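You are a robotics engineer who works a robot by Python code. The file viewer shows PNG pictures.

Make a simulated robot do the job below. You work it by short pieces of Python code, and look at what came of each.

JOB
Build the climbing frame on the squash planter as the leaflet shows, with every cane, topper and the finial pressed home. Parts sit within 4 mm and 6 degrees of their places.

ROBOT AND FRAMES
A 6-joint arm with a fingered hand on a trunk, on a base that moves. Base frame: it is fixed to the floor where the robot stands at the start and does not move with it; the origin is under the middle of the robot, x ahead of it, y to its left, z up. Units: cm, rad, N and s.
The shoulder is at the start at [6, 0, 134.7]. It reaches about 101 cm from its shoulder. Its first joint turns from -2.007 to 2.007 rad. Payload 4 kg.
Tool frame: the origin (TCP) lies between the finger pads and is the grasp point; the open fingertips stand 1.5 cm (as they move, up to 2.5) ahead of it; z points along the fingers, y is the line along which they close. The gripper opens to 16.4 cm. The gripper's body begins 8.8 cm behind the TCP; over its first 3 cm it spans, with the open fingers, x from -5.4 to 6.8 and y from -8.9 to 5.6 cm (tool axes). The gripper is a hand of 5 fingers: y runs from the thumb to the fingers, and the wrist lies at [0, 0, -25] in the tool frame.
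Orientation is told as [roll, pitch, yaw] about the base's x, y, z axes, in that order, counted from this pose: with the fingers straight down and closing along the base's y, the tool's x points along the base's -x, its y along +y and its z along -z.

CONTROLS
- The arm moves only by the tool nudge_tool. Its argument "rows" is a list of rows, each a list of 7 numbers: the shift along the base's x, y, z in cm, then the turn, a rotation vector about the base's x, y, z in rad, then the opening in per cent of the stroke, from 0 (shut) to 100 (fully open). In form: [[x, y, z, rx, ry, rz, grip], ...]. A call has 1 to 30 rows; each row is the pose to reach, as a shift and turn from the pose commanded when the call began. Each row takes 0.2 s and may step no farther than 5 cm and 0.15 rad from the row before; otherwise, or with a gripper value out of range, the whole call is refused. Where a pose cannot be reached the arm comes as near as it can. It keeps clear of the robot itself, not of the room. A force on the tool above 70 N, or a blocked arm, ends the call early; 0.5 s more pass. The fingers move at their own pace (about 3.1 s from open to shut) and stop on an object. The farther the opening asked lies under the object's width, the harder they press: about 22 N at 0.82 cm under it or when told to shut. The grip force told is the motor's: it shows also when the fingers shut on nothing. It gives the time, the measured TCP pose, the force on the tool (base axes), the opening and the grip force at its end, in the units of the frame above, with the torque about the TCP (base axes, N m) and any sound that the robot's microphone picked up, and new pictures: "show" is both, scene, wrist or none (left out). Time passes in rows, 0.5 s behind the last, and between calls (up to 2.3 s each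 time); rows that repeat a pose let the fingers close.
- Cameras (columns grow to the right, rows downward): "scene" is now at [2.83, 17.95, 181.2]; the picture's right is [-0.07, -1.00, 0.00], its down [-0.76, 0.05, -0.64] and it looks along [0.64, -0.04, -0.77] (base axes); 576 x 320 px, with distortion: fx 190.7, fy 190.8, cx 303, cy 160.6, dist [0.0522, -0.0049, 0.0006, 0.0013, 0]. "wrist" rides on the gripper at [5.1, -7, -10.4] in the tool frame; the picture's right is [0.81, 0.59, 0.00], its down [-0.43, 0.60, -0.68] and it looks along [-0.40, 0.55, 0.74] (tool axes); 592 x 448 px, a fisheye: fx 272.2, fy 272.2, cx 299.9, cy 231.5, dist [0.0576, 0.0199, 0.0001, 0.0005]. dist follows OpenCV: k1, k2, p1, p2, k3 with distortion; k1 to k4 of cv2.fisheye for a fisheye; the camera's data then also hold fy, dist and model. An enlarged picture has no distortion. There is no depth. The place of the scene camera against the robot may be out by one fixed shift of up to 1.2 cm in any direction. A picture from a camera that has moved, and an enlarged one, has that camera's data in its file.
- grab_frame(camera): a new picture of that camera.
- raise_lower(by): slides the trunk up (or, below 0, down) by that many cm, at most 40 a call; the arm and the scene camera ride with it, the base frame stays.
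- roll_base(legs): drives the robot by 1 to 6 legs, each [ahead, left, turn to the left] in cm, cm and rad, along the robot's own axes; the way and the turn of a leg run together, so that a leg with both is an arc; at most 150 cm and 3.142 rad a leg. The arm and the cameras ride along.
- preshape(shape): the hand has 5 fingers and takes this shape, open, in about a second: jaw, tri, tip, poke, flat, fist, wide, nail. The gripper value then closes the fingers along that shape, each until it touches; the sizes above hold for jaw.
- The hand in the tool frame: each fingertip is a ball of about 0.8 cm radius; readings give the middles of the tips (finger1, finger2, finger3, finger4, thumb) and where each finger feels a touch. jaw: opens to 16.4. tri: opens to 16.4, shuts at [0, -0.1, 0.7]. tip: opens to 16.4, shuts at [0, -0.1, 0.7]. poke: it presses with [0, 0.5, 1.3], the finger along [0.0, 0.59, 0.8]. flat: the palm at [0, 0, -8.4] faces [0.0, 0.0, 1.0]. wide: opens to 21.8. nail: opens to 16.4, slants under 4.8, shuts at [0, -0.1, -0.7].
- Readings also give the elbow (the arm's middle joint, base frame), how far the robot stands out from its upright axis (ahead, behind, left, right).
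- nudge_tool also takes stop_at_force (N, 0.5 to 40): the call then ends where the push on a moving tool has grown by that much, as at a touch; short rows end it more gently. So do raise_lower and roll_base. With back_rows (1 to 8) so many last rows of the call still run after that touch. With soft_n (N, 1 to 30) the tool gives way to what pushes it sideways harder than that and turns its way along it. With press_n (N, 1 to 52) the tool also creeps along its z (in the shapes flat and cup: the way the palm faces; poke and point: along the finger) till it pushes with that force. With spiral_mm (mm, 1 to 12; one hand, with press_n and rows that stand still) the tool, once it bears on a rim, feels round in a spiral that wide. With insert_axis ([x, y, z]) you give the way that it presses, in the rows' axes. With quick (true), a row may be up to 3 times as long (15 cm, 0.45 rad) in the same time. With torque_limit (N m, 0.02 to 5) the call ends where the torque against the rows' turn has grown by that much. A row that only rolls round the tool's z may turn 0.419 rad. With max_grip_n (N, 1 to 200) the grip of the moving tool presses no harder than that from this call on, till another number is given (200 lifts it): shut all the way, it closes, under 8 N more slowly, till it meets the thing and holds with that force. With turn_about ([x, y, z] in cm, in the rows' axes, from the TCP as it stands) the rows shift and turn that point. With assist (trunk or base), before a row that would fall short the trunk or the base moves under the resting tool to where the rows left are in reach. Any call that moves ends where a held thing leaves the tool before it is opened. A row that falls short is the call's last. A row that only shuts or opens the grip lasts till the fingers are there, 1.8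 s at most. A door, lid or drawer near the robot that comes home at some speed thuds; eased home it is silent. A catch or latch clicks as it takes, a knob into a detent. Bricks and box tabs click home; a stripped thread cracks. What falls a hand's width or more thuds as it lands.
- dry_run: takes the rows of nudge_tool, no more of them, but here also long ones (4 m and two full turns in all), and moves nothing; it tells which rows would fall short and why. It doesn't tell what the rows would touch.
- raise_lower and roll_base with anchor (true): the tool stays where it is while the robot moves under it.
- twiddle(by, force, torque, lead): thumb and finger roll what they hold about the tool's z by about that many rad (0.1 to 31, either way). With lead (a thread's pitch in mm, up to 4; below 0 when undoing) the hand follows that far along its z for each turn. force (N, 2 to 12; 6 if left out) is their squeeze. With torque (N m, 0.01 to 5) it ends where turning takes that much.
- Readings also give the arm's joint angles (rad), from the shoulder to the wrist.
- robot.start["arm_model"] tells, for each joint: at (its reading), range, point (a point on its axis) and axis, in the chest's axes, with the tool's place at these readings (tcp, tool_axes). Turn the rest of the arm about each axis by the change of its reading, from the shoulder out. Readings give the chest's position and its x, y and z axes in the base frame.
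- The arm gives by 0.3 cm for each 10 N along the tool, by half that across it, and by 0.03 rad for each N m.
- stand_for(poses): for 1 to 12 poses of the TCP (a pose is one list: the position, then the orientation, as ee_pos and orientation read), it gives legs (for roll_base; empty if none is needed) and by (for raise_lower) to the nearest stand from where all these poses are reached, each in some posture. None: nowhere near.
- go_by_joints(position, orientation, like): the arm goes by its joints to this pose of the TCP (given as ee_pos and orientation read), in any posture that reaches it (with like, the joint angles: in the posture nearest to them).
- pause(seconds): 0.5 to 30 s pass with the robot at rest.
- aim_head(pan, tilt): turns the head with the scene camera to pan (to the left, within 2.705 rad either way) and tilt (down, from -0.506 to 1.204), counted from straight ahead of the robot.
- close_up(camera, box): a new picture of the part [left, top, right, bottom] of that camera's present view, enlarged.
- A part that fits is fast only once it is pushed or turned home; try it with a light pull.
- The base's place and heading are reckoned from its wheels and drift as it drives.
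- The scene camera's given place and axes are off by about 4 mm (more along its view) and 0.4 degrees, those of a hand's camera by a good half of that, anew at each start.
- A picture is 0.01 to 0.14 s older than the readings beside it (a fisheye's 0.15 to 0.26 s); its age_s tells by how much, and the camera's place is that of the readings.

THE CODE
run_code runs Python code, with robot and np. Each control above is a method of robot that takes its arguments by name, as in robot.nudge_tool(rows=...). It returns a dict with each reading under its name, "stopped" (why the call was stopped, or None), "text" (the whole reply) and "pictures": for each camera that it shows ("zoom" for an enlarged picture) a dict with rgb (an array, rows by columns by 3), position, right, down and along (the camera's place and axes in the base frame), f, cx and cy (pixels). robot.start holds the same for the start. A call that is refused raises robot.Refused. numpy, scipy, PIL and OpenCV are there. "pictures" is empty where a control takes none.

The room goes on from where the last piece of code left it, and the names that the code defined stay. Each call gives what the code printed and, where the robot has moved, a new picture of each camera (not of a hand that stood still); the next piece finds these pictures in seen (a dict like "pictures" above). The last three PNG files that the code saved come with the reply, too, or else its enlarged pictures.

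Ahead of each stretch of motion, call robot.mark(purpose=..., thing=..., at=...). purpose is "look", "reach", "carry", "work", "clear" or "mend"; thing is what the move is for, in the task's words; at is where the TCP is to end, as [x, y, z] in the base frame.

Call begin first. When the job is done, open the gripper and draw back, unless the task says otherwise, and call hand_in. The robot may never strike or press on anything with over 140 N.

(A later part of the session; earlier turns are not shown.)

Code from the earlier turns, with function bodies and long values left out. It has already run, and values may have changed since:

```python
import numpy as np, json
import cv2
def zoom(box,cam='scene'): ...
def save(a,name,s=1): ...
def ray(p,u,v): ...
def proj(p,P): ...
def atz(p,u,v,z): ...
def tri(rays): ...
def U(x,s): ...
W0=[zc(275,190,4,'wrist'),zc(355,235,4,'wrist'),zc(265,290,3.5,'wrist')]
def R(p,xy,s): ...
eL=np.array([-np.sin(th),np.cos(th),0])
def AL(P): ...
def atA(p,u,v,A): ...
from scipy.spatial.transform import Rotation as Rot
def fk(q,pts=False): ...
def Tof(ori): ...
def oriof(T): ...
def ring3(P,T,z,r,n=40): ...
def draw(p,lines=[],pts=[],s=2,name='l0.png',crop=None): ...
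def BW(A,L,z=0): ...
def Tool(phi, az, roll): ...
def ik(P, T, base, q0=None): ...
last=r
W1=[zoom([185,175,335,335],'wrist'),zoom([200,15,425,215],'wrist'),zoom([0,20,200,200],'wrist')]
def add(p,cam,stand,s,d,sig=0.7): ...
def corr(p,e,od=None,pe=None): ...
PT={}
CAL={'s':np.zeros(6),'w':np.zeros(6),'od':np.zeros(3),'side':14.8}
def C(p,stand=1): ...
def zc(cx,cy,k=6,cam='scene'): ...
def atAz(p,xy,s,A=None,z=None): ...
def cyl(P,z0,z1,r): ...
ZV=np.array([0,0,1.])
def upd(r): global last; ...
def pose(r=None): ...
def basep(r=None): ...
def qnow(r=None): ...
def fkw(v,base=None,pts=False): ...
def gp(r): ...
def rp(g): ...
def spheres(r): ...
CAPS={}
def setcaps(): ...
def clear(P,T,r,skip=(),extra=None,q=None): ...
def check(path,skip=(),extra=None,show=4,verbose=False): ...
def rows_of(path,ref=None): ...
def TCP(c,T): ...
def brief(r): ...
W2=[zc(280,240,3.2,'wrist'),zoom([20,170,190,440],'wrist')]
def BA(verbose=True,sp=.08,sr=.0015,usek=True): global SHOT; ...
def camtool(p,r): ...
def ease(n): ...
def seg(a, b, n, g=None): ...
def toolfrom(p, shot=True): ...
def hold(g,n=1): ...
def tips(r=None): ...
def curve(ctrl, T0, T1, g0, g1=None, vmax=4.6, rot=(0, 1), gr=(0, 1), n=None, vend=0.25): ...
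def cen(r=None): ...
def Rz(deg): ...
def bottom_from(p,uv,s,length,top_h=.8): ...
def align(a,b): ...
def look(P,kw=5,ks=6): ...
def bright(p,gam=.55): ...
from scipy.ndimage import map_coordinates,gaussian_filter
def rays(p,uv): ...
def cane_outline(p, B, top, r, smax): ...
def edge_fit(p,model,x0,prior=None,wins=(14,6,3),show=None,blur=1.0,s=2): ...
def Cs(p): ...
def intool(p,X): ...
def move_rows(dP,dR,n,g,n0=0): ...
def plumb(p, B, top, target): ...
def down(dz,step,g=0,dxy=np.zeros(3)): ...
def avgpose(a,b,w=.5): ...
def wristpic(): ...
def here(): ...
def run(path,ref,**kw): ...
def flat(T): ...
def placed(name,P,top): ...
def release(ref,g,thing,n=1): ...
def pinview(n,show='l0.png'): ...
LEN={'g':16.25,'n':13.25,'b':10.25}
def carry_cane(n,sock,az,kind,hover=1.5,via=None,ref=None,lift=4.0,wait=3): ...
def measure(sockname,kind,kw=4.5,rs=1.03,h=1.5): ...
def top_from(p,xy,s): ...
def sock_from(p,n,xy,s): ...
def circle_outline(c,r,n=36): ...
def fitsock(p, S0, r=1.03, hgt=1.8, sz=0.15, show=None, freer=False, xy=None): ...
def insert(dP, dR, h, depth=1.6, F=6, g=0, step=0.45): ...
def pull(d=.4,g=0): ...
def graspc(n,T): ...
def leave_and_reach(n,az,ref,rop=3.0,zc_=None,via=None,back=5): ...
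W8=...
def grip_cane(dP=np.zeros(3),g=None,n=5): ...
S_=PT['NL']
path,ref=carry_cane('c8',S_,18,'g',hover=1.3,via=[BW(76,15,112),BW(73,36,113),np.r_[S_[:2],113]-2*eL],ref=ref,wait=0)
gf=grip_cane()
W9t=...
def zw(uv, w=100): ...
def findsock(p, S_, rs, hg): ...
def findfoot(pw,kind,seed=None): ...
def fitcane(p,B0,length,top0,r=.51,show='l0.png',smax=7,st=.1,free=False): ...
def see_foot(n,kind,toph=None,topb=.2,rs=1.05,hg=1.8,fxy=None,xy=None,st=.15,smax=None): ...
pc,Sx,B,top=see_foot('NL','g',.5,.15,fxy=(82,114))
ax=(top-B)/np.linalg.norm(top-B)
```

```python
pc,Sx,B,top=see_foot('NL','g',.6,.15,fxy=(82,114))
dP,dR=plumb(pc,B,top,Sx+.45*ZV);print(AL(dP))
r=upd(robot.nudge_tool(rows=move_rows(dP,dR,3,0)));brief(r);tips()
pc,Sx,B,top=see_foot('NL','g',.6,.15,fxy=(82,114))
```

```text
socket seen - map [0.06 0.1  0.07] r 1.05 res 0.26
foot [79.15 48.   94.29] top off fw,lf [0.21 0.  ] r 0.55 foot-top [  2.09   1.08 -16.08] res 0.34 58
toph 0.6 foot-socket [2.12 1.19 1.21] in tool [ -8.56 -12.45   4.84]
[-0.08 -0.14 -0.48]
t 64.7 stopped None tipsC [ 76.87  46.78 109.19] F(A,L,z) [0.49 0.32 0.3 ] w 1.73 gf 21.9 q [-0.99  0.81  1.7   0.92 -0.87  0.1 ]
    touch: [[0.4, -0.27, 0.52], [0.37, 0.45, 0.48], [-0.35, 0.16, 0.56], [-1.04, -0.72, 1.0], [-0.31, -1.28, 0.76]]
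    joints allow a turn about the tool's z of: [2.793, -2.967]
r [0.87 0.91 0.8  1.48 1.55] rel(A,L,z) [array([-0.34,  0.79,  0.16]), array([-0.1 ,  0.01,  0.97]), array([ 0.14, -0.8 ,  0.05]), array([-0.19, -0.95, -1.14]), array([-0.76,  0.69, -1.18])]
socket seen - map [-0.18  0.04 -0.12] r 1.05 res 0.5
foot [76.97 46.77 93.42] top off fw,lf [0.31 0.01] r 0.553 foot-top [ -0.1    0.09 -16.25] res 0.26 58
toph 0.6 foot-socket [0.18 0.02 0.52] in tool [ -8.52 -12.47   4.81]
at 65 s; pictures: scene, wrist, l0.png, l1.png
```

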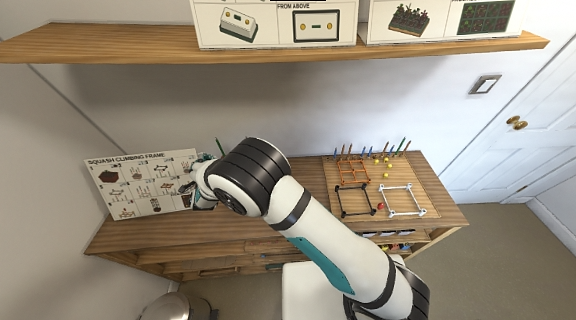

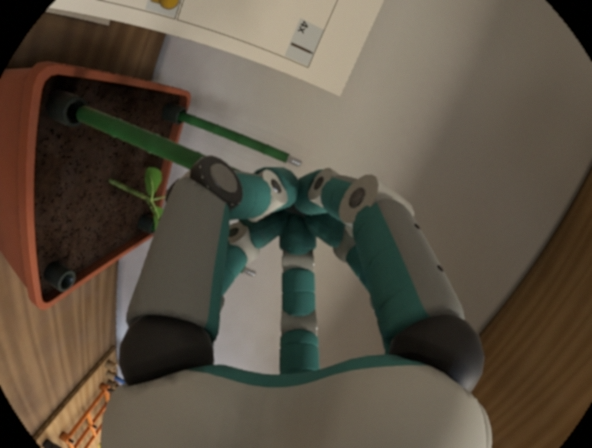

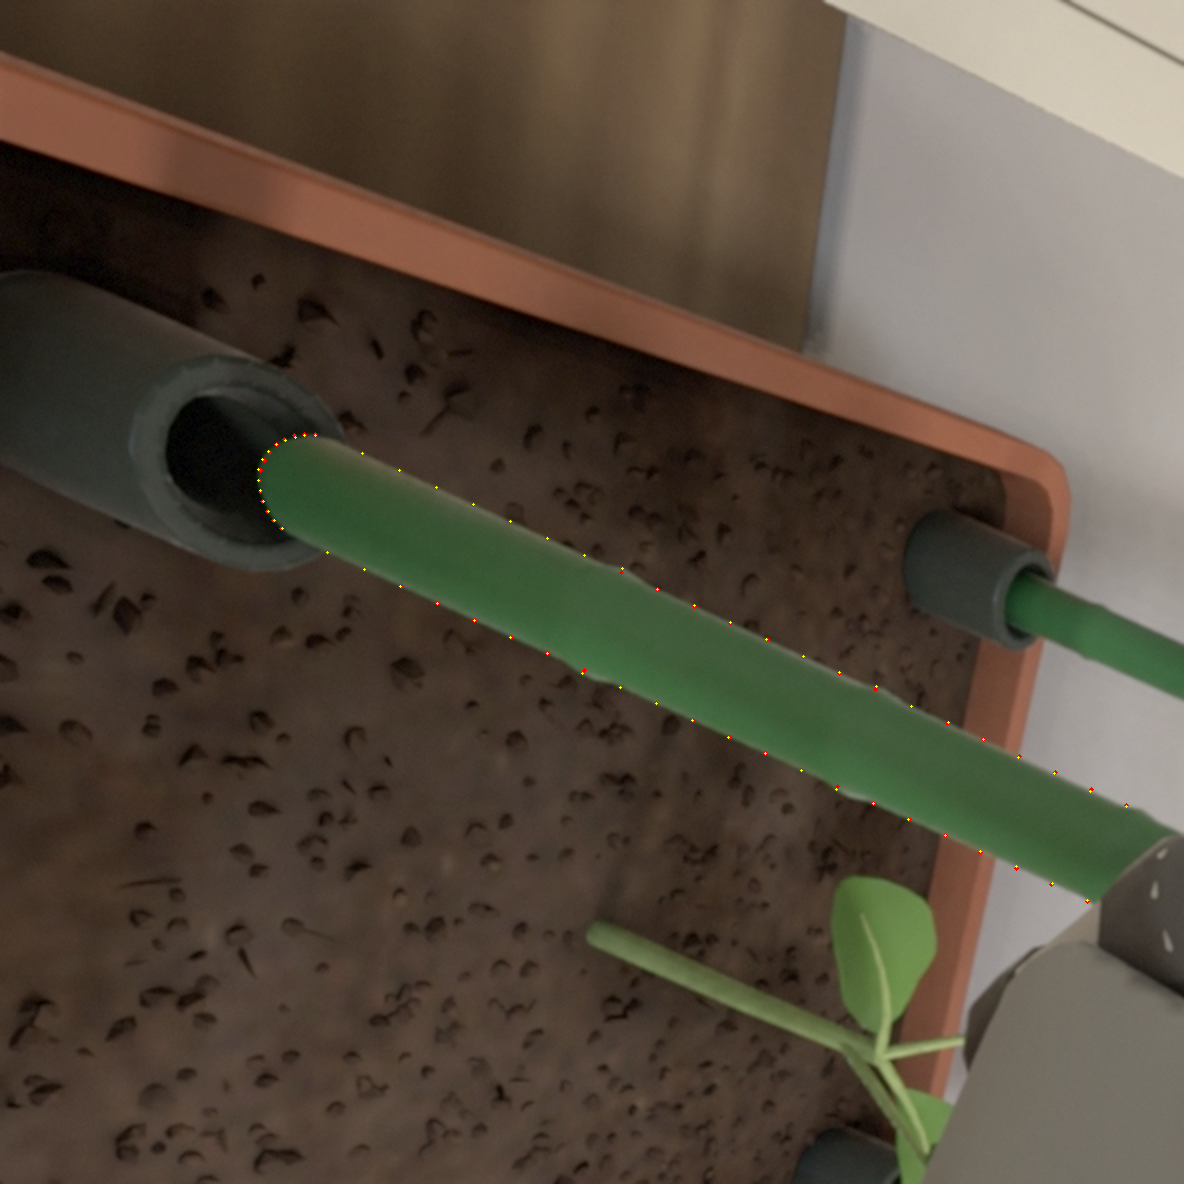

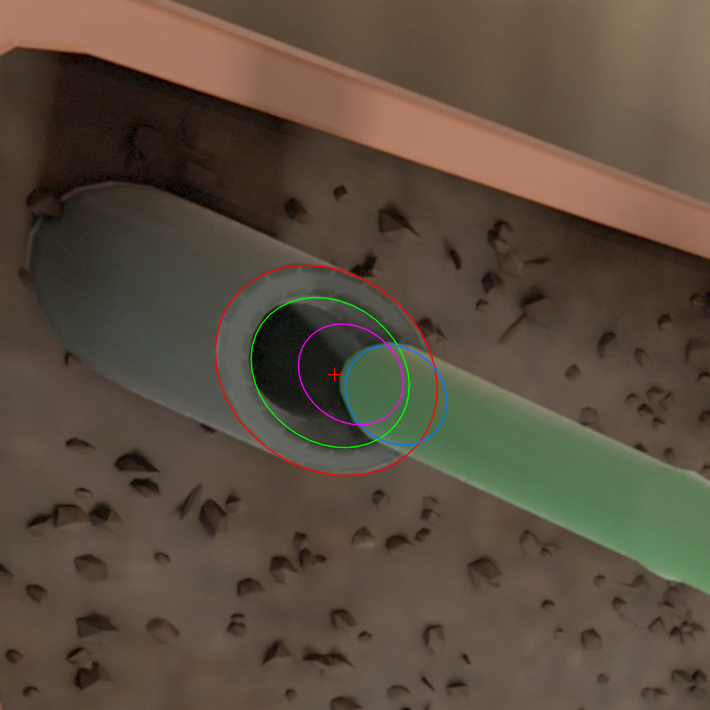

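```python
robot.mark(purpose='work',thing='green cane',at=(pose()[0]-2.2*ZV).tolist())
ok=insert(BW(-.17,-.02,-.2),np.eye(3),.3);tips()
if ok: print(pull())
else: pc,Sx,B,top=see_foot('NL','g',.6,.15)
```

```text
t 66.8 stopped stopped in row 8: the force on the tool changed by as much as was asked; the commanded pose now lies on the row's line, as far along as the tool got tipsC [ 76.87  46.76 107.06] F(A,L,z) [ 2.1   2.32 -1.5 ] w 1.74 gf 22.1 q [-0.99  0.85  1.7   0.9  -0.89  0.14]
    touch: [[0.51, -0.21, 0.61], [0.36, 0.39, 0.54], [-0.22, 0.15, 0.65], [-1.02, -0.78, 1.07], [-0.38, -1.38, 0.77]]
    joints allow a turn about the tool's z of: [2.793, -3.142]
    heard: snap
    stopped in row 8: the force on the tool changed by as much as was asked; the commanded pose now lies on the row's line, as far along as the tool got
depth about 1.63
r [0.87 0.88 0.8  1.48 1.55] rel(A,L,z) [array([-0.34,  0.79,  0.16]), array([-0.09,  0.1 ,  0.92]), array([ 0.14, -0.8 ,  0.04]), array([-0.18, -0.95, -1.14]), array([-0.76,  0.69, -1.17])]
pull: Fz -7.2 rose -0.02 []
True
at 68 s; pictures: scene, wrist
```

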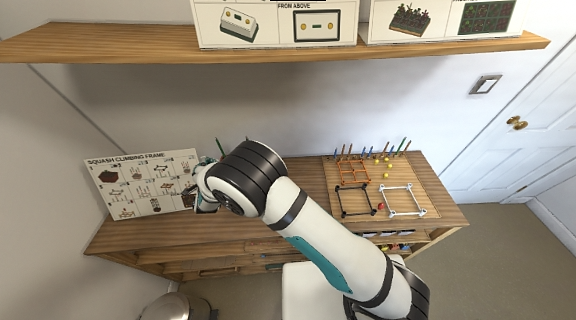

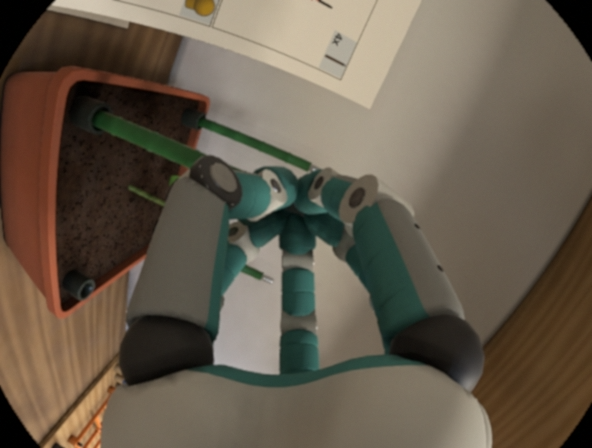

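```python
release(here(),gp(3.0),'green cane');placed('gNL',PT['NL'],107.6)
PHI=9
ref=here();ref=(ref[0]+.2*ZV,ref[1]);path=leave_and_reach('c11',-18,ref,via=[BW(73,25,108),BW(80,-15,106)])
robot.mark(purpose='reach',thing='green cane',at=path[-1][0].tolist())
run(path,ref);W8=pinview('c11');print(AL(graspc('c11',path[-1][1])))
```

```text
t 70.0 stopped None tipsC [ 76.89  46.7  106.97] F(A,L,z) [-0.22 -0.45 -1.5 ] w 4.43 gf 0.0 q [-0.98  0.85  1.69  0.9  -0.88  0.13]
    mean force: [-0.21, 0.25, 0.48]
    joints allow a turn about the tool's z of: [2.793, -3.142]
rows 26 max dq 0.16 ik err 0.0 min|q5| 0.89 q end [ 0.67  1.19  1.39 -0.45 -0.89  0.87] clear [('c12', (1.3, 25)), ('gNL', (1.5, 0)), ('c10', (2.0, 25)), ('wall', (3.1, 25))]
t 76.2 stopped None tipsC [ 93.38 -51.46  98.56] F(A,L,z) [ 0.48  0.55 -0.2 ] w 4.39 gf 0.0 q [ 0.67  1.17  1.41 -0.44 -0.9   0.86]
    joints allow a turn about the tool's z of: [2.094, -3.84]
[ 93.39 -51.3   98.17]
at 76 s; pictures: scene, wrist, l0.png
```

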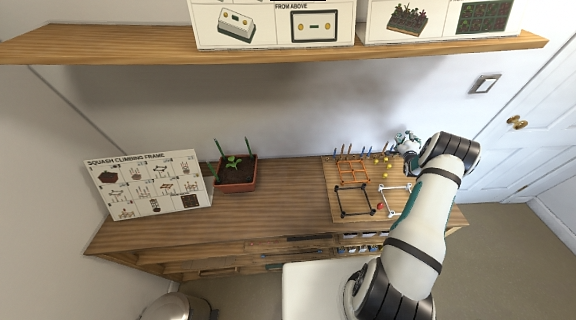

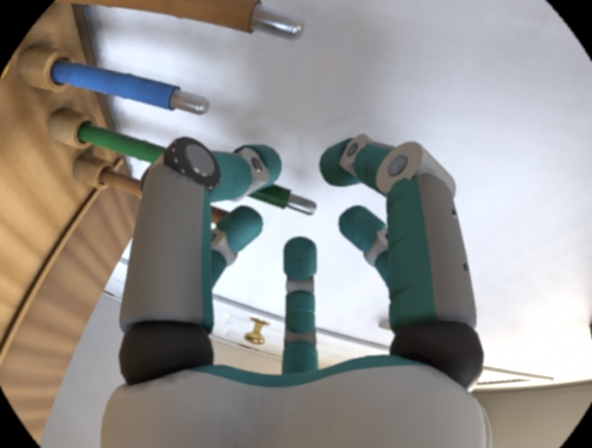

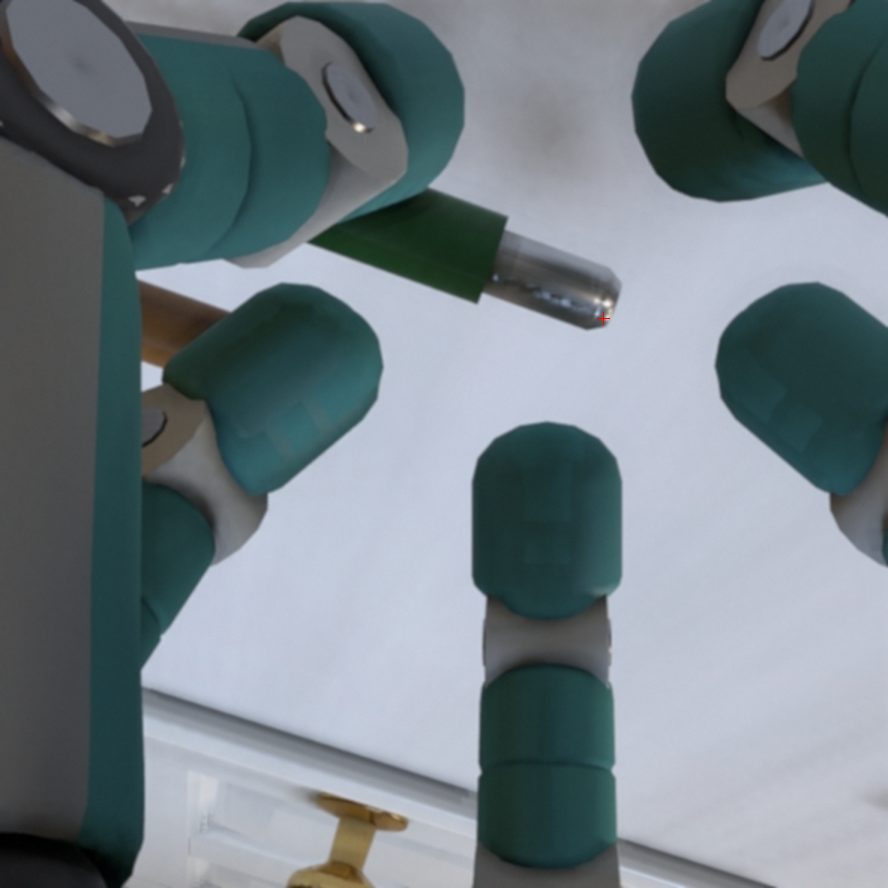

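```python
def pin_corr(p,n,xy,s=1.5,e=.05,h=1.05):
    P,T=toolfrom(p);o,d=R(Cs(p),xy,s);X=o+d*((PT[n]-o)@d);c=P+.7*T[:,2];dP=X-c-h*ZV-e*flat(T);print('pin from centre',AL(X-c),'corr',AL(dP));return dP
def grip_cane(dP=np.zeros(3),g=None,n=5,**kw):
    rows=[]
    if np.linalg.norm(dP)>.12: rows.append([float(x) for x in np.r_[dP,0,0,0,g if g is not None else gp(3.0)]])
    else: dP=np.zeros(3)
    rows+=[[float(x) for x in np.r_[dP,0,0,0,0]]]*n
    r=upd(robot.nudge_tool(rows=rows,**kw));brief(r);tips();return r['gripper_force'],dP
def carry_cane(n,sock,az,kind,hover=1.2,via=None,ref=None,lift=4.0,phi=14):
    P,T=ref;c0=P+.7*T[:,2];T1=Tool(phi,az,54)
    cg=sock+(hover+LEN[kind]-.7)*ZV
    path=curve([c0,c0+3*ZV,c0+(lift+2.5)*ZV,c0+BW(-5,3,lift+6)]+via+[cg+2*ZV,cg],T,T1,0,rot=(.12,.9))
    path=[(P+.5*ZV,T,0)]+path
    L_=LEN[kind];ex=np.array([np.r_[np.array([0,0,.7])+T1.T@(-ZV*(L_-.8-.5)*t),.5] for t in (.3,.5,.7,.85,1)])
    CAPS.pop(n,None);check(path[3:],extra=ex,show=5);return path
def topview():
    global W9t
    W9t=zc(290,215,5,'wrist');P,T=toolfrom(W9t);c=P+.7*T[:,2];draw(bright(Cs(W9t)),[],[c,c+.8*ZV,c-.6*ZV],2,'l2.png',crop=[300,350,1000,850])
dP=pin_corr(W8,'c11',(614,308));ref=here();ref=(ref[0]+dP,ref[1]);S_=PT['NR']
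path=carry_cane('c11',S_,15,'g',via=[BW(78,0,112),BW(76,24,113)],ref=ref)
gf,_=grip_cane(dP,max_grip_n=12)
if gf>7:
    robot.mark(purpose='carry',thing='green cane',at=(path[-1][0]-3*ZV).tolist())
    run(path,ref);tips();topview()
    pc,Sx,B,top=see_foot('NR','g')
```

```text
pin from centre [0.17 0.23 0.73] corr [ 0.12  0.24 -0.32]
rows 22 max dq 0.18 ik err 0.0 min|q5| 0.87 q end [-0.84  0.63  2.07  0.69 -0.97  0.34] clear [('planter', (1.0, 21)), ('c10', (1.7, 1)), ('plant', (2.0, 21)), ('c9', (3.2, 2)), ('c12', (3.4, 0))]
t 78.5 stopped None tipsC [ 93.43 -51.31  98.39] F(A,L,z) [0.43 0.9  4.8 ] w 1.63 gf 12.2 q [ 0.66  1.18  1.41 -0.44 -0.91  0.85]
    mean force: [-0.43, -0.06, 1.22]
    touch: [[0.38, -0.14, 0.76], [0.48, 0.75, 0.68], [-0.45, 0.34, 0.83], [-0.98, -0.43, 0.78], [-0.28, -1.19, 0.8]]
    joints allow a turn about the tool's z of: [2.094, -3.84]
r [0.82 1.43 0.96 1.58 1.45] rel(A,L,z) [array([0.26, 0.76, 0.15]), array([ 0.07, -0.08,  1.43]), array([-0.37, -0.85,  0.29]), array([-0.58, -0.96, -1.11]), array([-0.17,  0.96, -1.11])]
t 84.7 stopped None tipsC [ 76.46  32.44 109.79] F(A,L,z) [ 0.   -0.22 -0.7 ] w 1.59 gf 11.8 q [-0.84  0.62  2.09  0.7  -0.97  0.35]
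    touch: [[0.37, -0.14, 0.8], [0.39, 0.59, 0.82], [-0.39, 0.39, 0.78], [-0.99, -0.44, 0.99], [-0.34, -1.44, 1.1]]
    joints allow a turn about the tool's z of: [2.618, -3.316]
r [0.82 1.3  0.96 1.45 1.61] rel(A,L,z) [array([-0.18,  0.78,  0.15]), array([ 0.22, -0.02,  1.28]), array([ 0.18, -0.91,  0.29]), array([-0.08, -1.06, -1.  ]), array([-0.92,  0.72, -1.18])]
socket seen - map [ 0.    0.03 -0.02] r 1.05 res 0.24
foot px [ 71.   117.96]
foot [75.38 32.92 94.43] top off fw,lf [0.59 0.01] r 0.512 foot-top [ -1.43   0.42 -16.18] res 0.31 58
toph 0.88 foot-socket [-1.38  0.56  1.44] in tool [ -8.24 -12.61   3.63]
at 85 s; pictures: scene, wrist, l2.png, l0.png, l1.png
```

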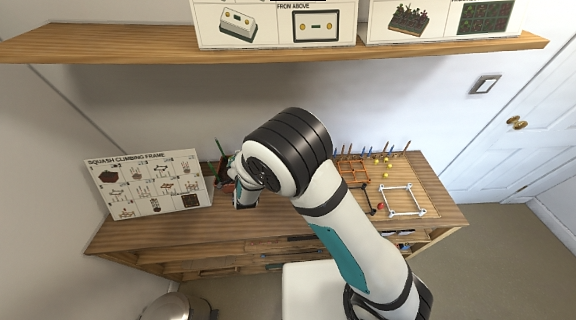

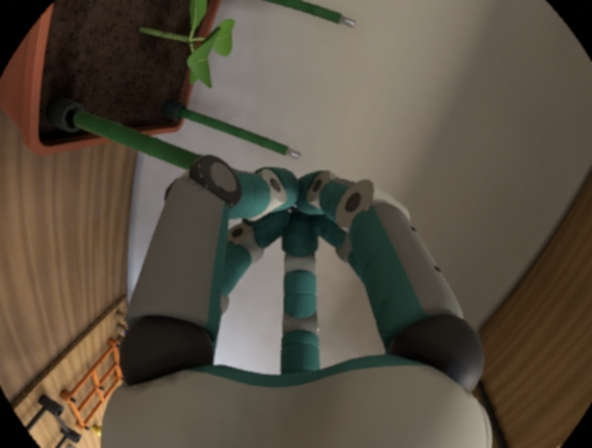

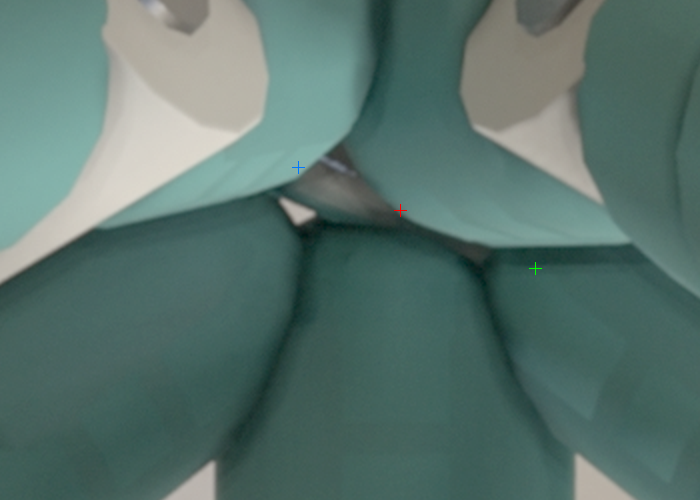

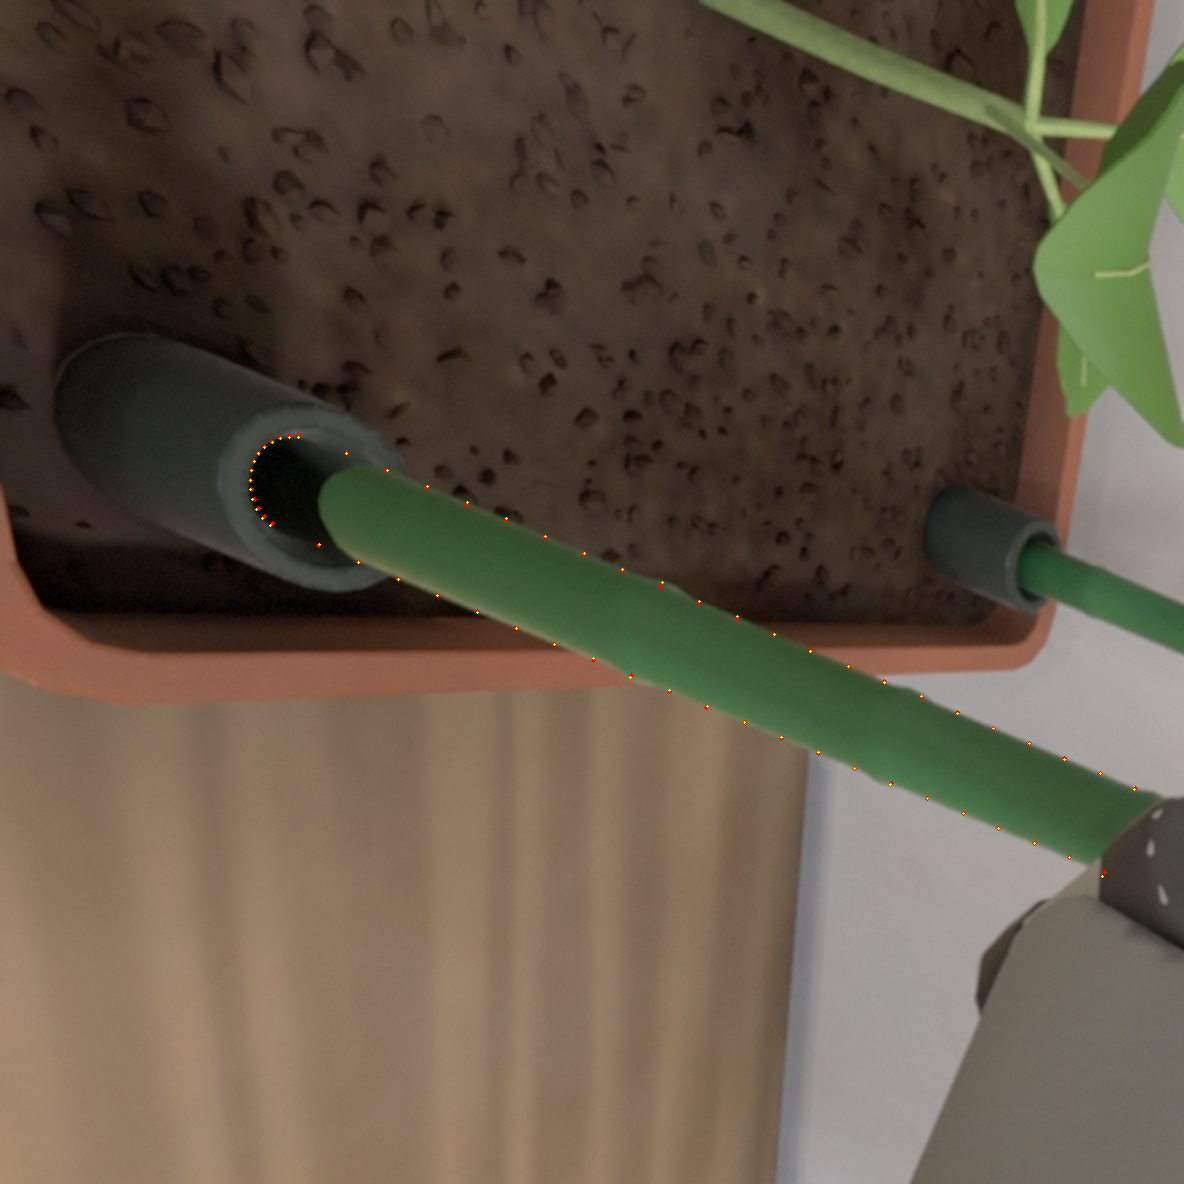

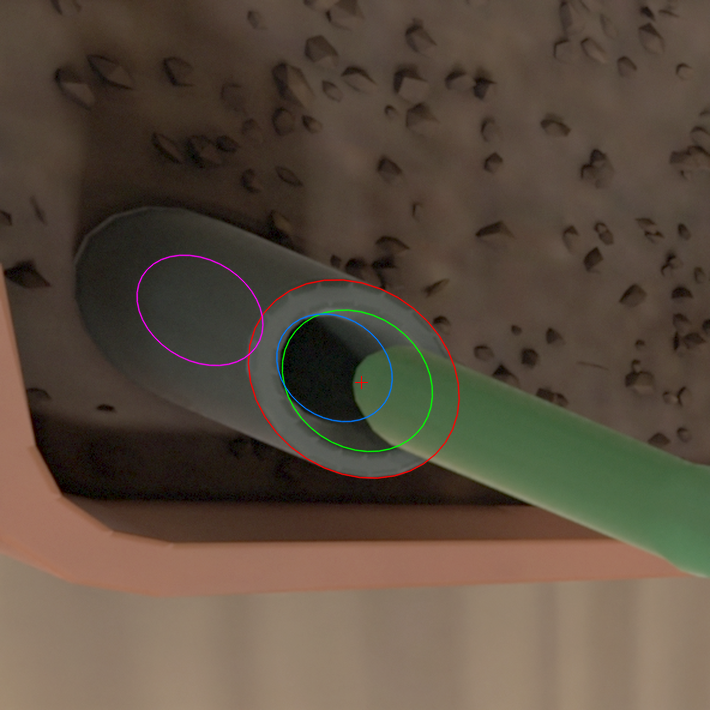

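```python
def findfoot(pw,kind):
    im=cv2.GaussianBlur(pw['rgb'].astype(np.float32),(0,0),.6);s_=im.sum(-1)+1;r_,g_,b_=[im[...,i]/s_ for i in range(3)]
    m={'g':((g_-np.maximum(r_,b_))>.06)&(im[...,1]>38),'b':((b_-r_)>.14)&(im[...,2]>45),'n':((r_-b_)>.2)&(im[...,0]>55)}[kind]
    m[:,190:]=0;n,lab=cv2.connectedComponents(m.astype(np.uint8))
    sub=lab[140:175,165:182];l=np.bincount(sub[sub>0]).argmax();ys,xs=np.nonzero(lab==l)
    k=xs<xs.min()+9;f=np.array([xs.min()+5.,ys[k].mean()]);print('foot px',f);return f
pc,Sx,B,top=see_foot('NR','g',topb=0)
ax=(top-B)/np.linalg.norm(top-B)
draw(bright(Cs(W9t)),[ring3(top-1.4*ax,align(ZV,ax),0,.53),ring3(top,align(ZV,ax),0,.37)],[top],2,'l2.png',crop=[300,350,1000,850])
```

```text
socket seen - map [-0.01  0.03 -0.01] r 1.05 res 0.3
foot px [ 79.   119.14]
foot [76.07 32.69 94.38] top off fw,lf [0.35 0.  ] r 0.534 foot-top [ -0.7    0.2  -16.23] res 0.48 57
toph 0.88 foot-socket [-0.67  0.32  1.38] in tool [ -8.51 -12.29   4.23]
at 85 s; pictures: l0.png, l1.png, l2.png
```

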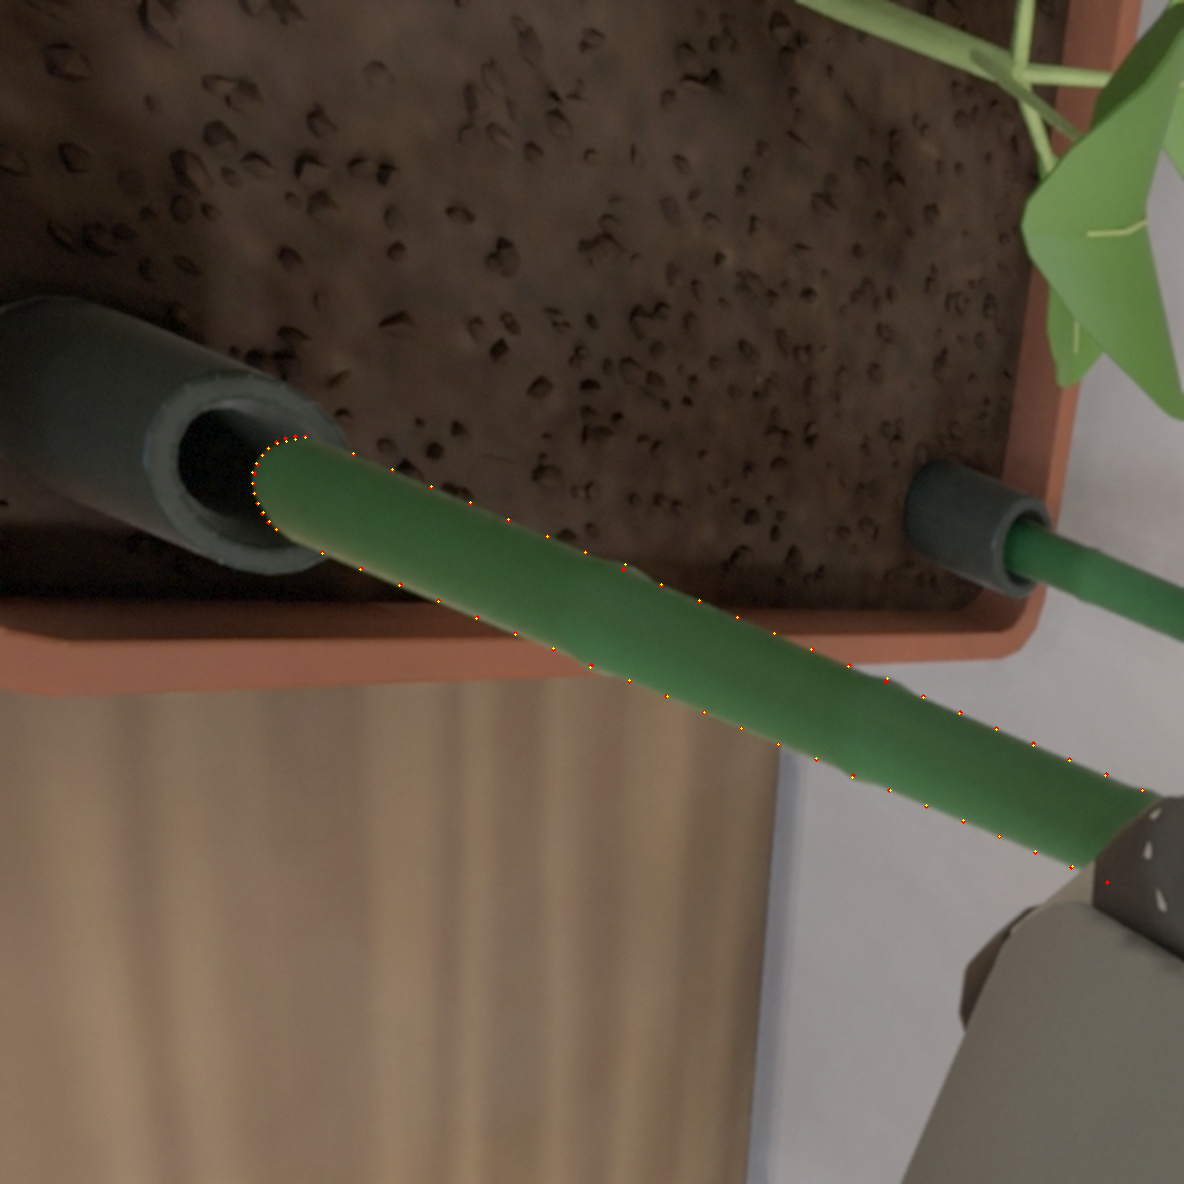

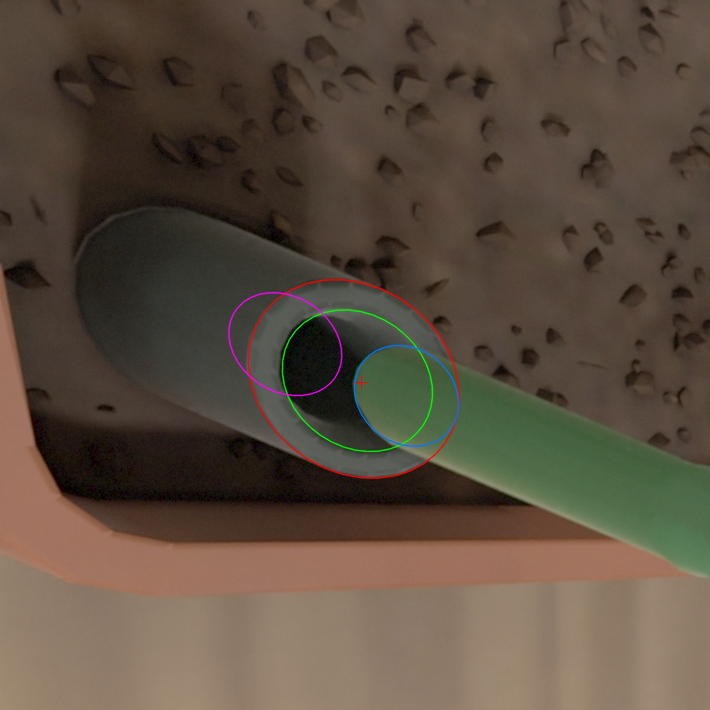

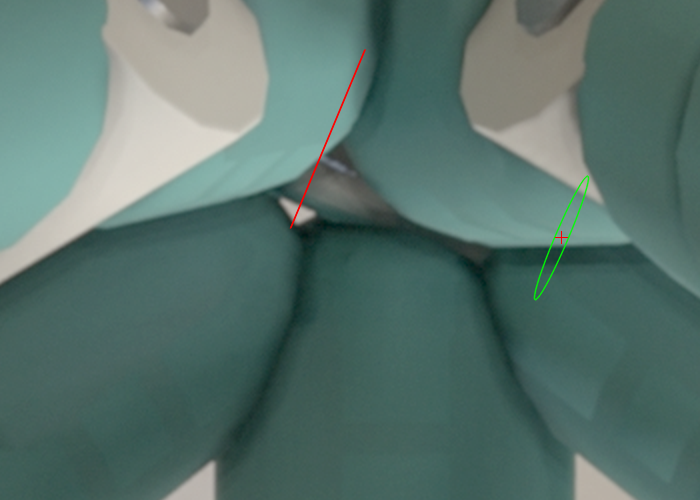

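```python
def approach(n,kind,h=.45,**kw):
    global pc,Sx,B,top
    dP,dR=plumb(pc,B,top,Sx+h*ZV);print('move',AL(dP),np.degrees(np.linalg.norm(Rot.from_matrix(dR).as_rotvec())).round(1))
    r=upd(robot.nudge_tool(rows=move_rows(dP,dR,2 if np.linalg.norm(Rot.from_matrix(dR).as_rotvec())<.1 else 3,0)));brief(r)
    pc,Sx,B,top=see_foot(n,kind,**kw)
pc,Sx,B,top=see_foot('NR','g',toph=.72,topb=-.2)
approach('NR','g',toph=.72,topb=-.2)
```

```text
socket seen - map [-0.01  0.03 -0.  ] r 1.05 res 0.26
foot px [ 79.   118.95]
foot [76.21 32.63 94.22] top off fw,lf [0.16 0.  ] r 0.535 foot-top [ -0.57   0.15 -16.24] res 0.39 58
toph 0.72 foot-socket [-0.54  0.26  1.21] in tool [ -8.65 -12.35   4.39]
move [-0.01 -0.12 -0.79] 2.1
t 85.6 stopped None tipsC [ 76.58  32.37 108.96] F(A,L,z) [-0.62 -0.15 -0.8 ] w 1.6 gf 12.3 q [-0.84  0.66  2.08  0.68 -1.03  0.36]
    touch: [[0.48, -0.08, 0.82], [0.4, 0.58, 0.68], [-0.28, 0.36, 0.71], [-0.99, -0.4, 1.01], [-0.28, -1.41, 1.14]]
    joints allow a turn about the tool's z of: [2.618, -3.316]
socket seen - map [ 0.04  0.12 -0.06] r 1.05 res 0.26
foot px [ 81.   121.27]
foot [76.95 32.53 93.38] top off fw,lf [0.16 0.  ] r 0.537 foot-top [  0.15   0.06 -16.25] res 0.36 58
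toph 0.72 foot-socket [0.16 0.07 0.43] in tool [ -8.67 -12.31   4.53]
at 86 s; pictures: scene, wrist, l0.png, l1.png
```

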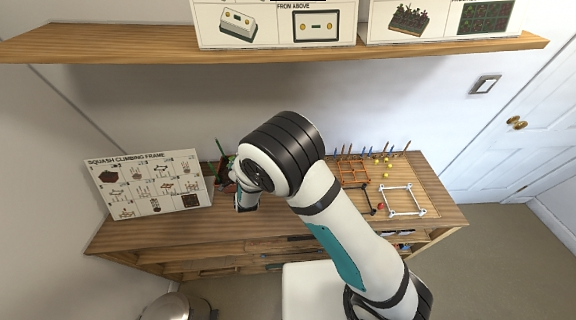

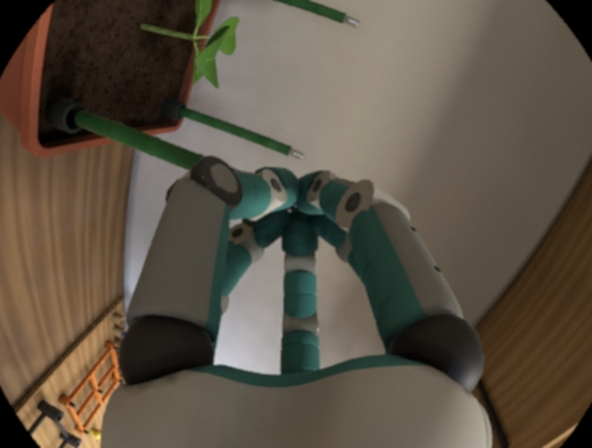

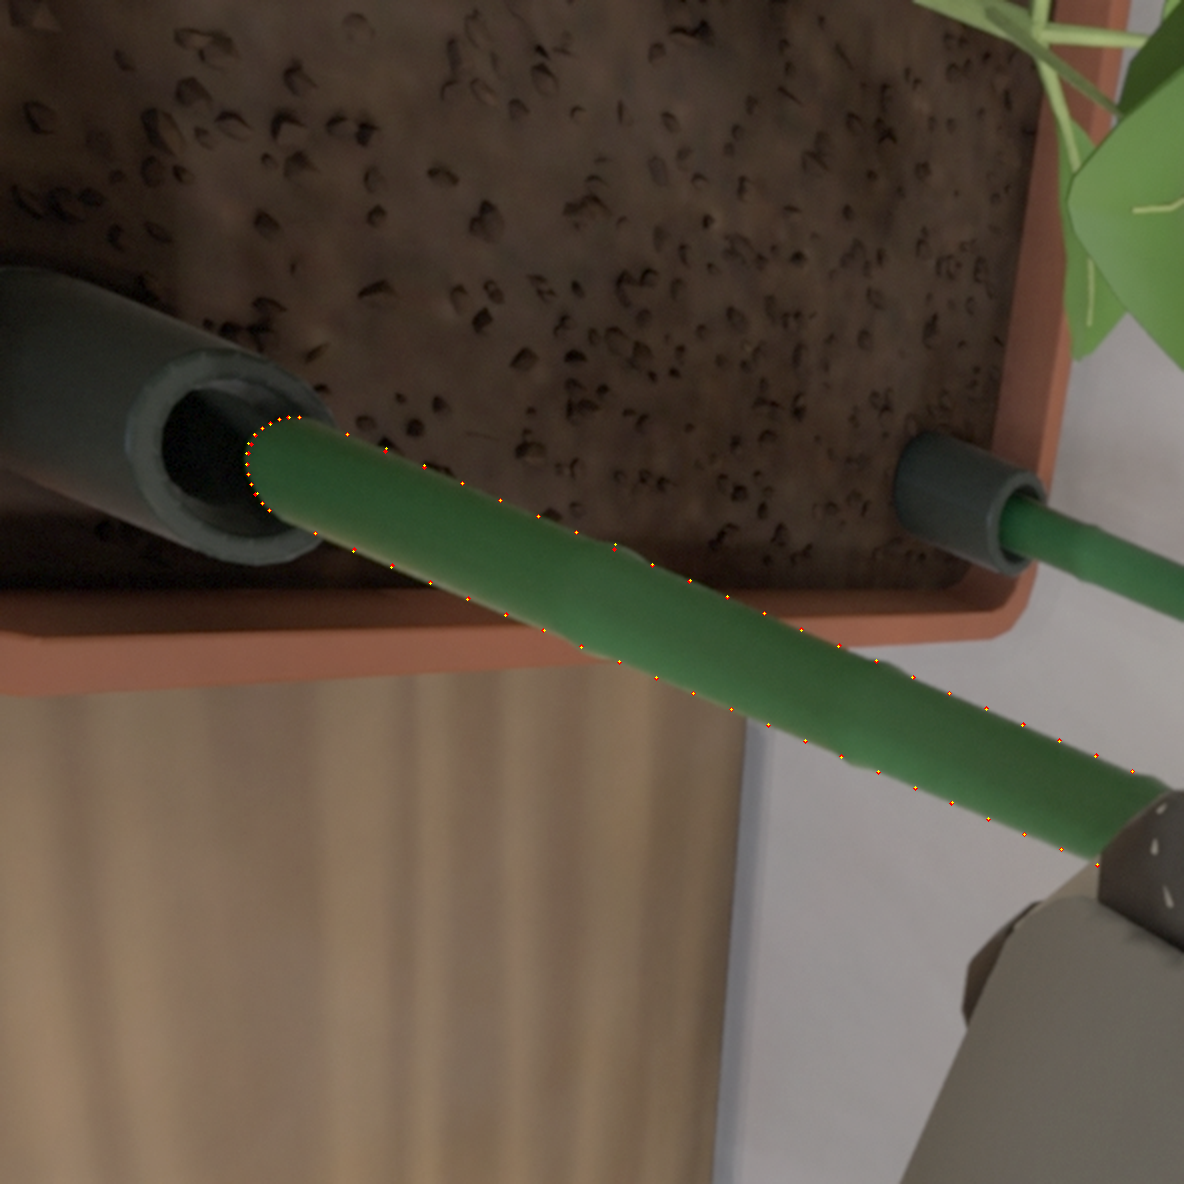

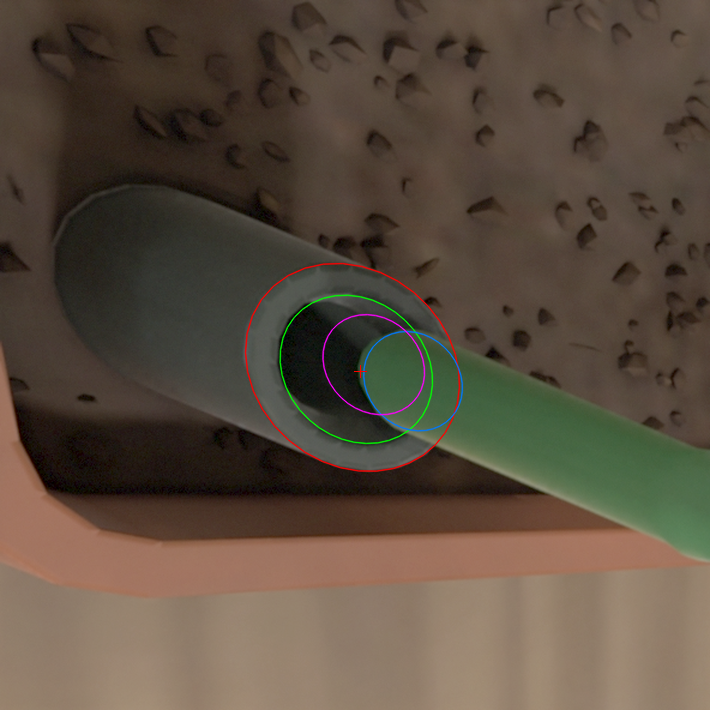

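```python
def press_home(n,kind,thing,bias=np.zeros(3),pd=.35,**kw):
    global pc,Sx,B,top
    d=Sx-B+bias;h=-d[2];robot.mark(purpose='work',thing=thing,at=(pose()[0]-(h+1.7)*ZV).tolist())
    ok=insert(np.r_[d[:2],-max(0,h-.3)],np.eye(3),min(h,.3));tips()
    if ok: return pull(pd)
    pc,Sx,B,top=see_foot(n,kind,**kw);return False
print(press_home('NR','g','green cane',BW(-.03,0),toph=.72,topb=-.2))
```

```text
t 87.8 stopped stopped in row 8: the force on the tool changed by as much as was asked; the commanded pose now lies on the row's line, as far along as the tool got tipsC [ 76.43  32.37 106.73] F(A,L,z) [-0.67  2.09  0.7 ] w 1.54 gf 12.1 q [-0.84  0.72  2.06  0.66 -1.07  0.4 ]
    touch: [[0.34, -0.13, 0.78], [0.42, 0.77, 0.66], [-0.21, 0.51, 0.82], [-0.99, -0.45, 1.08], [-0.39, -1.45, 1.14]]
    joints allow a turn about the tool's z of: [2.618, -3.316]
    heard: snap
    stopped in row 8: the force on the tool changed by as much as was asked; the commanded pose now lies on the row's line, as far along as the tool got
depth about 1.79
r [0.94 1.3  0.83 1.45 1.53] rel(A,L,z) [array([-0.18,  0.89,  0.24]), array([ 0.17, -0.02,  1.29]), array([ 0.17, -0.76,  0.3 ]), array([-0.03, -1.06, -1.  ]), array([-0.69,  0.77, -1.15])]
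pull: Fz -6.5 rose 0.14 []
True
at 89 s; pictures: scene, wrist
```

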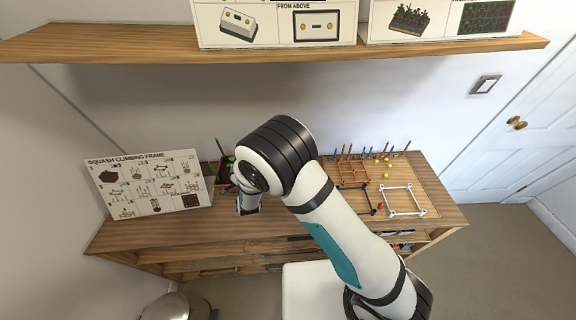

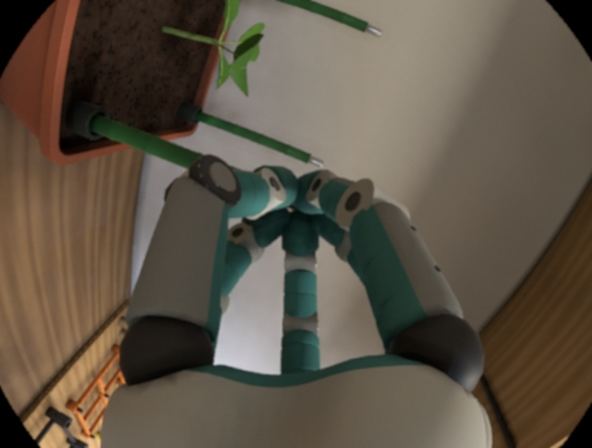

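```python
def Cb(p,stand=1):
    cam='w' if p['rgb'].shape[1]==592 else 's';return corr(p,CAL[cam],CAL['od'] if stand==0 else None,SHOT.get((cam,tuple(np.round(p['position'],2)))))
def barlines(a,b,z,w,h):
    a=np.r_[PT[a][:2],z];b=np.r_[PT[b][:2],z];u=(b-a)/np.linalg.norm(b-a);n=np.cross(ZV,u)
    return [np.array([a+u*2+n*s*w/2+ZV*t*h/2,a+u*5+n*s*w/2+ZV*t*h/2]) for s in(1,-1) for t in(1,-1)]
zb_=84.15
L=[]
for a,b in [('wA','wB'),('wB','wC'),('wC','wD'),('wD','wA')]: L+=barlines(a,b,zb_,.6,.7)
for n in ('wA','wB','wC','wD'): L+=cyl(PT[n],PT[n][2],84.6,1.0)+cyl(PT[n],82.75,84.6,.87)
draw(Cb(W0[0],0),L,[],2,'l0.png')
L=[]
for a,b in [('oFL','oNL'),('oNR','oNL'),('oNL','oNR'),('oFL','oFR')]: L+=barlines(a,b,zb_,.6,.7)
for n in ('oFL','oNR','oC'): L+=cyl(PT[n],84.5,82.75,.9)+cyl(PT[n],84.5,PT[n][2],.33)
L+=cyl(PT['bF'],PT['bF'][2],84.6,1.0)+cyl(PT['bF'],82.75,84.6,.87)
draw(Cb(W2[1]),L,[],2,'l1.png')
L=[]
for a,b in [('bE','bF'),('bF','bG'),('wA','wD'),('oNR','oNL'),('oNR','oFR')]: L+=barlines(a,b,zb_,.6,.7)
draw(Cb(W1[1]),L,[],2,'l2.png')
for n in ['bE','bF','bG','bH','wA','wB','wC','wD','oFL','oFR','oNR','oNL','oC','fin','y1','y2','y3','y4']: print(n,AL(PT[n]))
```

```text
bE [ 72.43 -11.92  86.7 ]
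bF [ 72.69 -26.29  86.7 ]
bG [ 58.32 -26.56  86.7 ]
bH [ 58.06 -12.19  86.7 ]
wA [ 71.31 -34.83  86.7 ]
wB [ 71.18 -49.19  86.7 ]
wC [ 56.8  -49.06  86.7 ]
wD [ 56.94 -34.69  86.7 ]
oFL [ 90.63 -16.02  85.57]
oFR [ 90.65 -30.4   85.57]
oNR [ 76.27 -30.41  85.56]
oNL [ 76.26 -16.04  85.56]
oC [ 83.46 -23.22  85.57]
fin [ 61.15 -30.91  87.92]
y1 [ 79.24 -40.15  84.94]
y2 [ 85.3  -44.66  84.94]
y3 [ 90.16 -44.46  84.95]
y4 [ 89.29 -38.49  84.94]
at 89 s; pictures: l0.png, l1.png, l2.png
```

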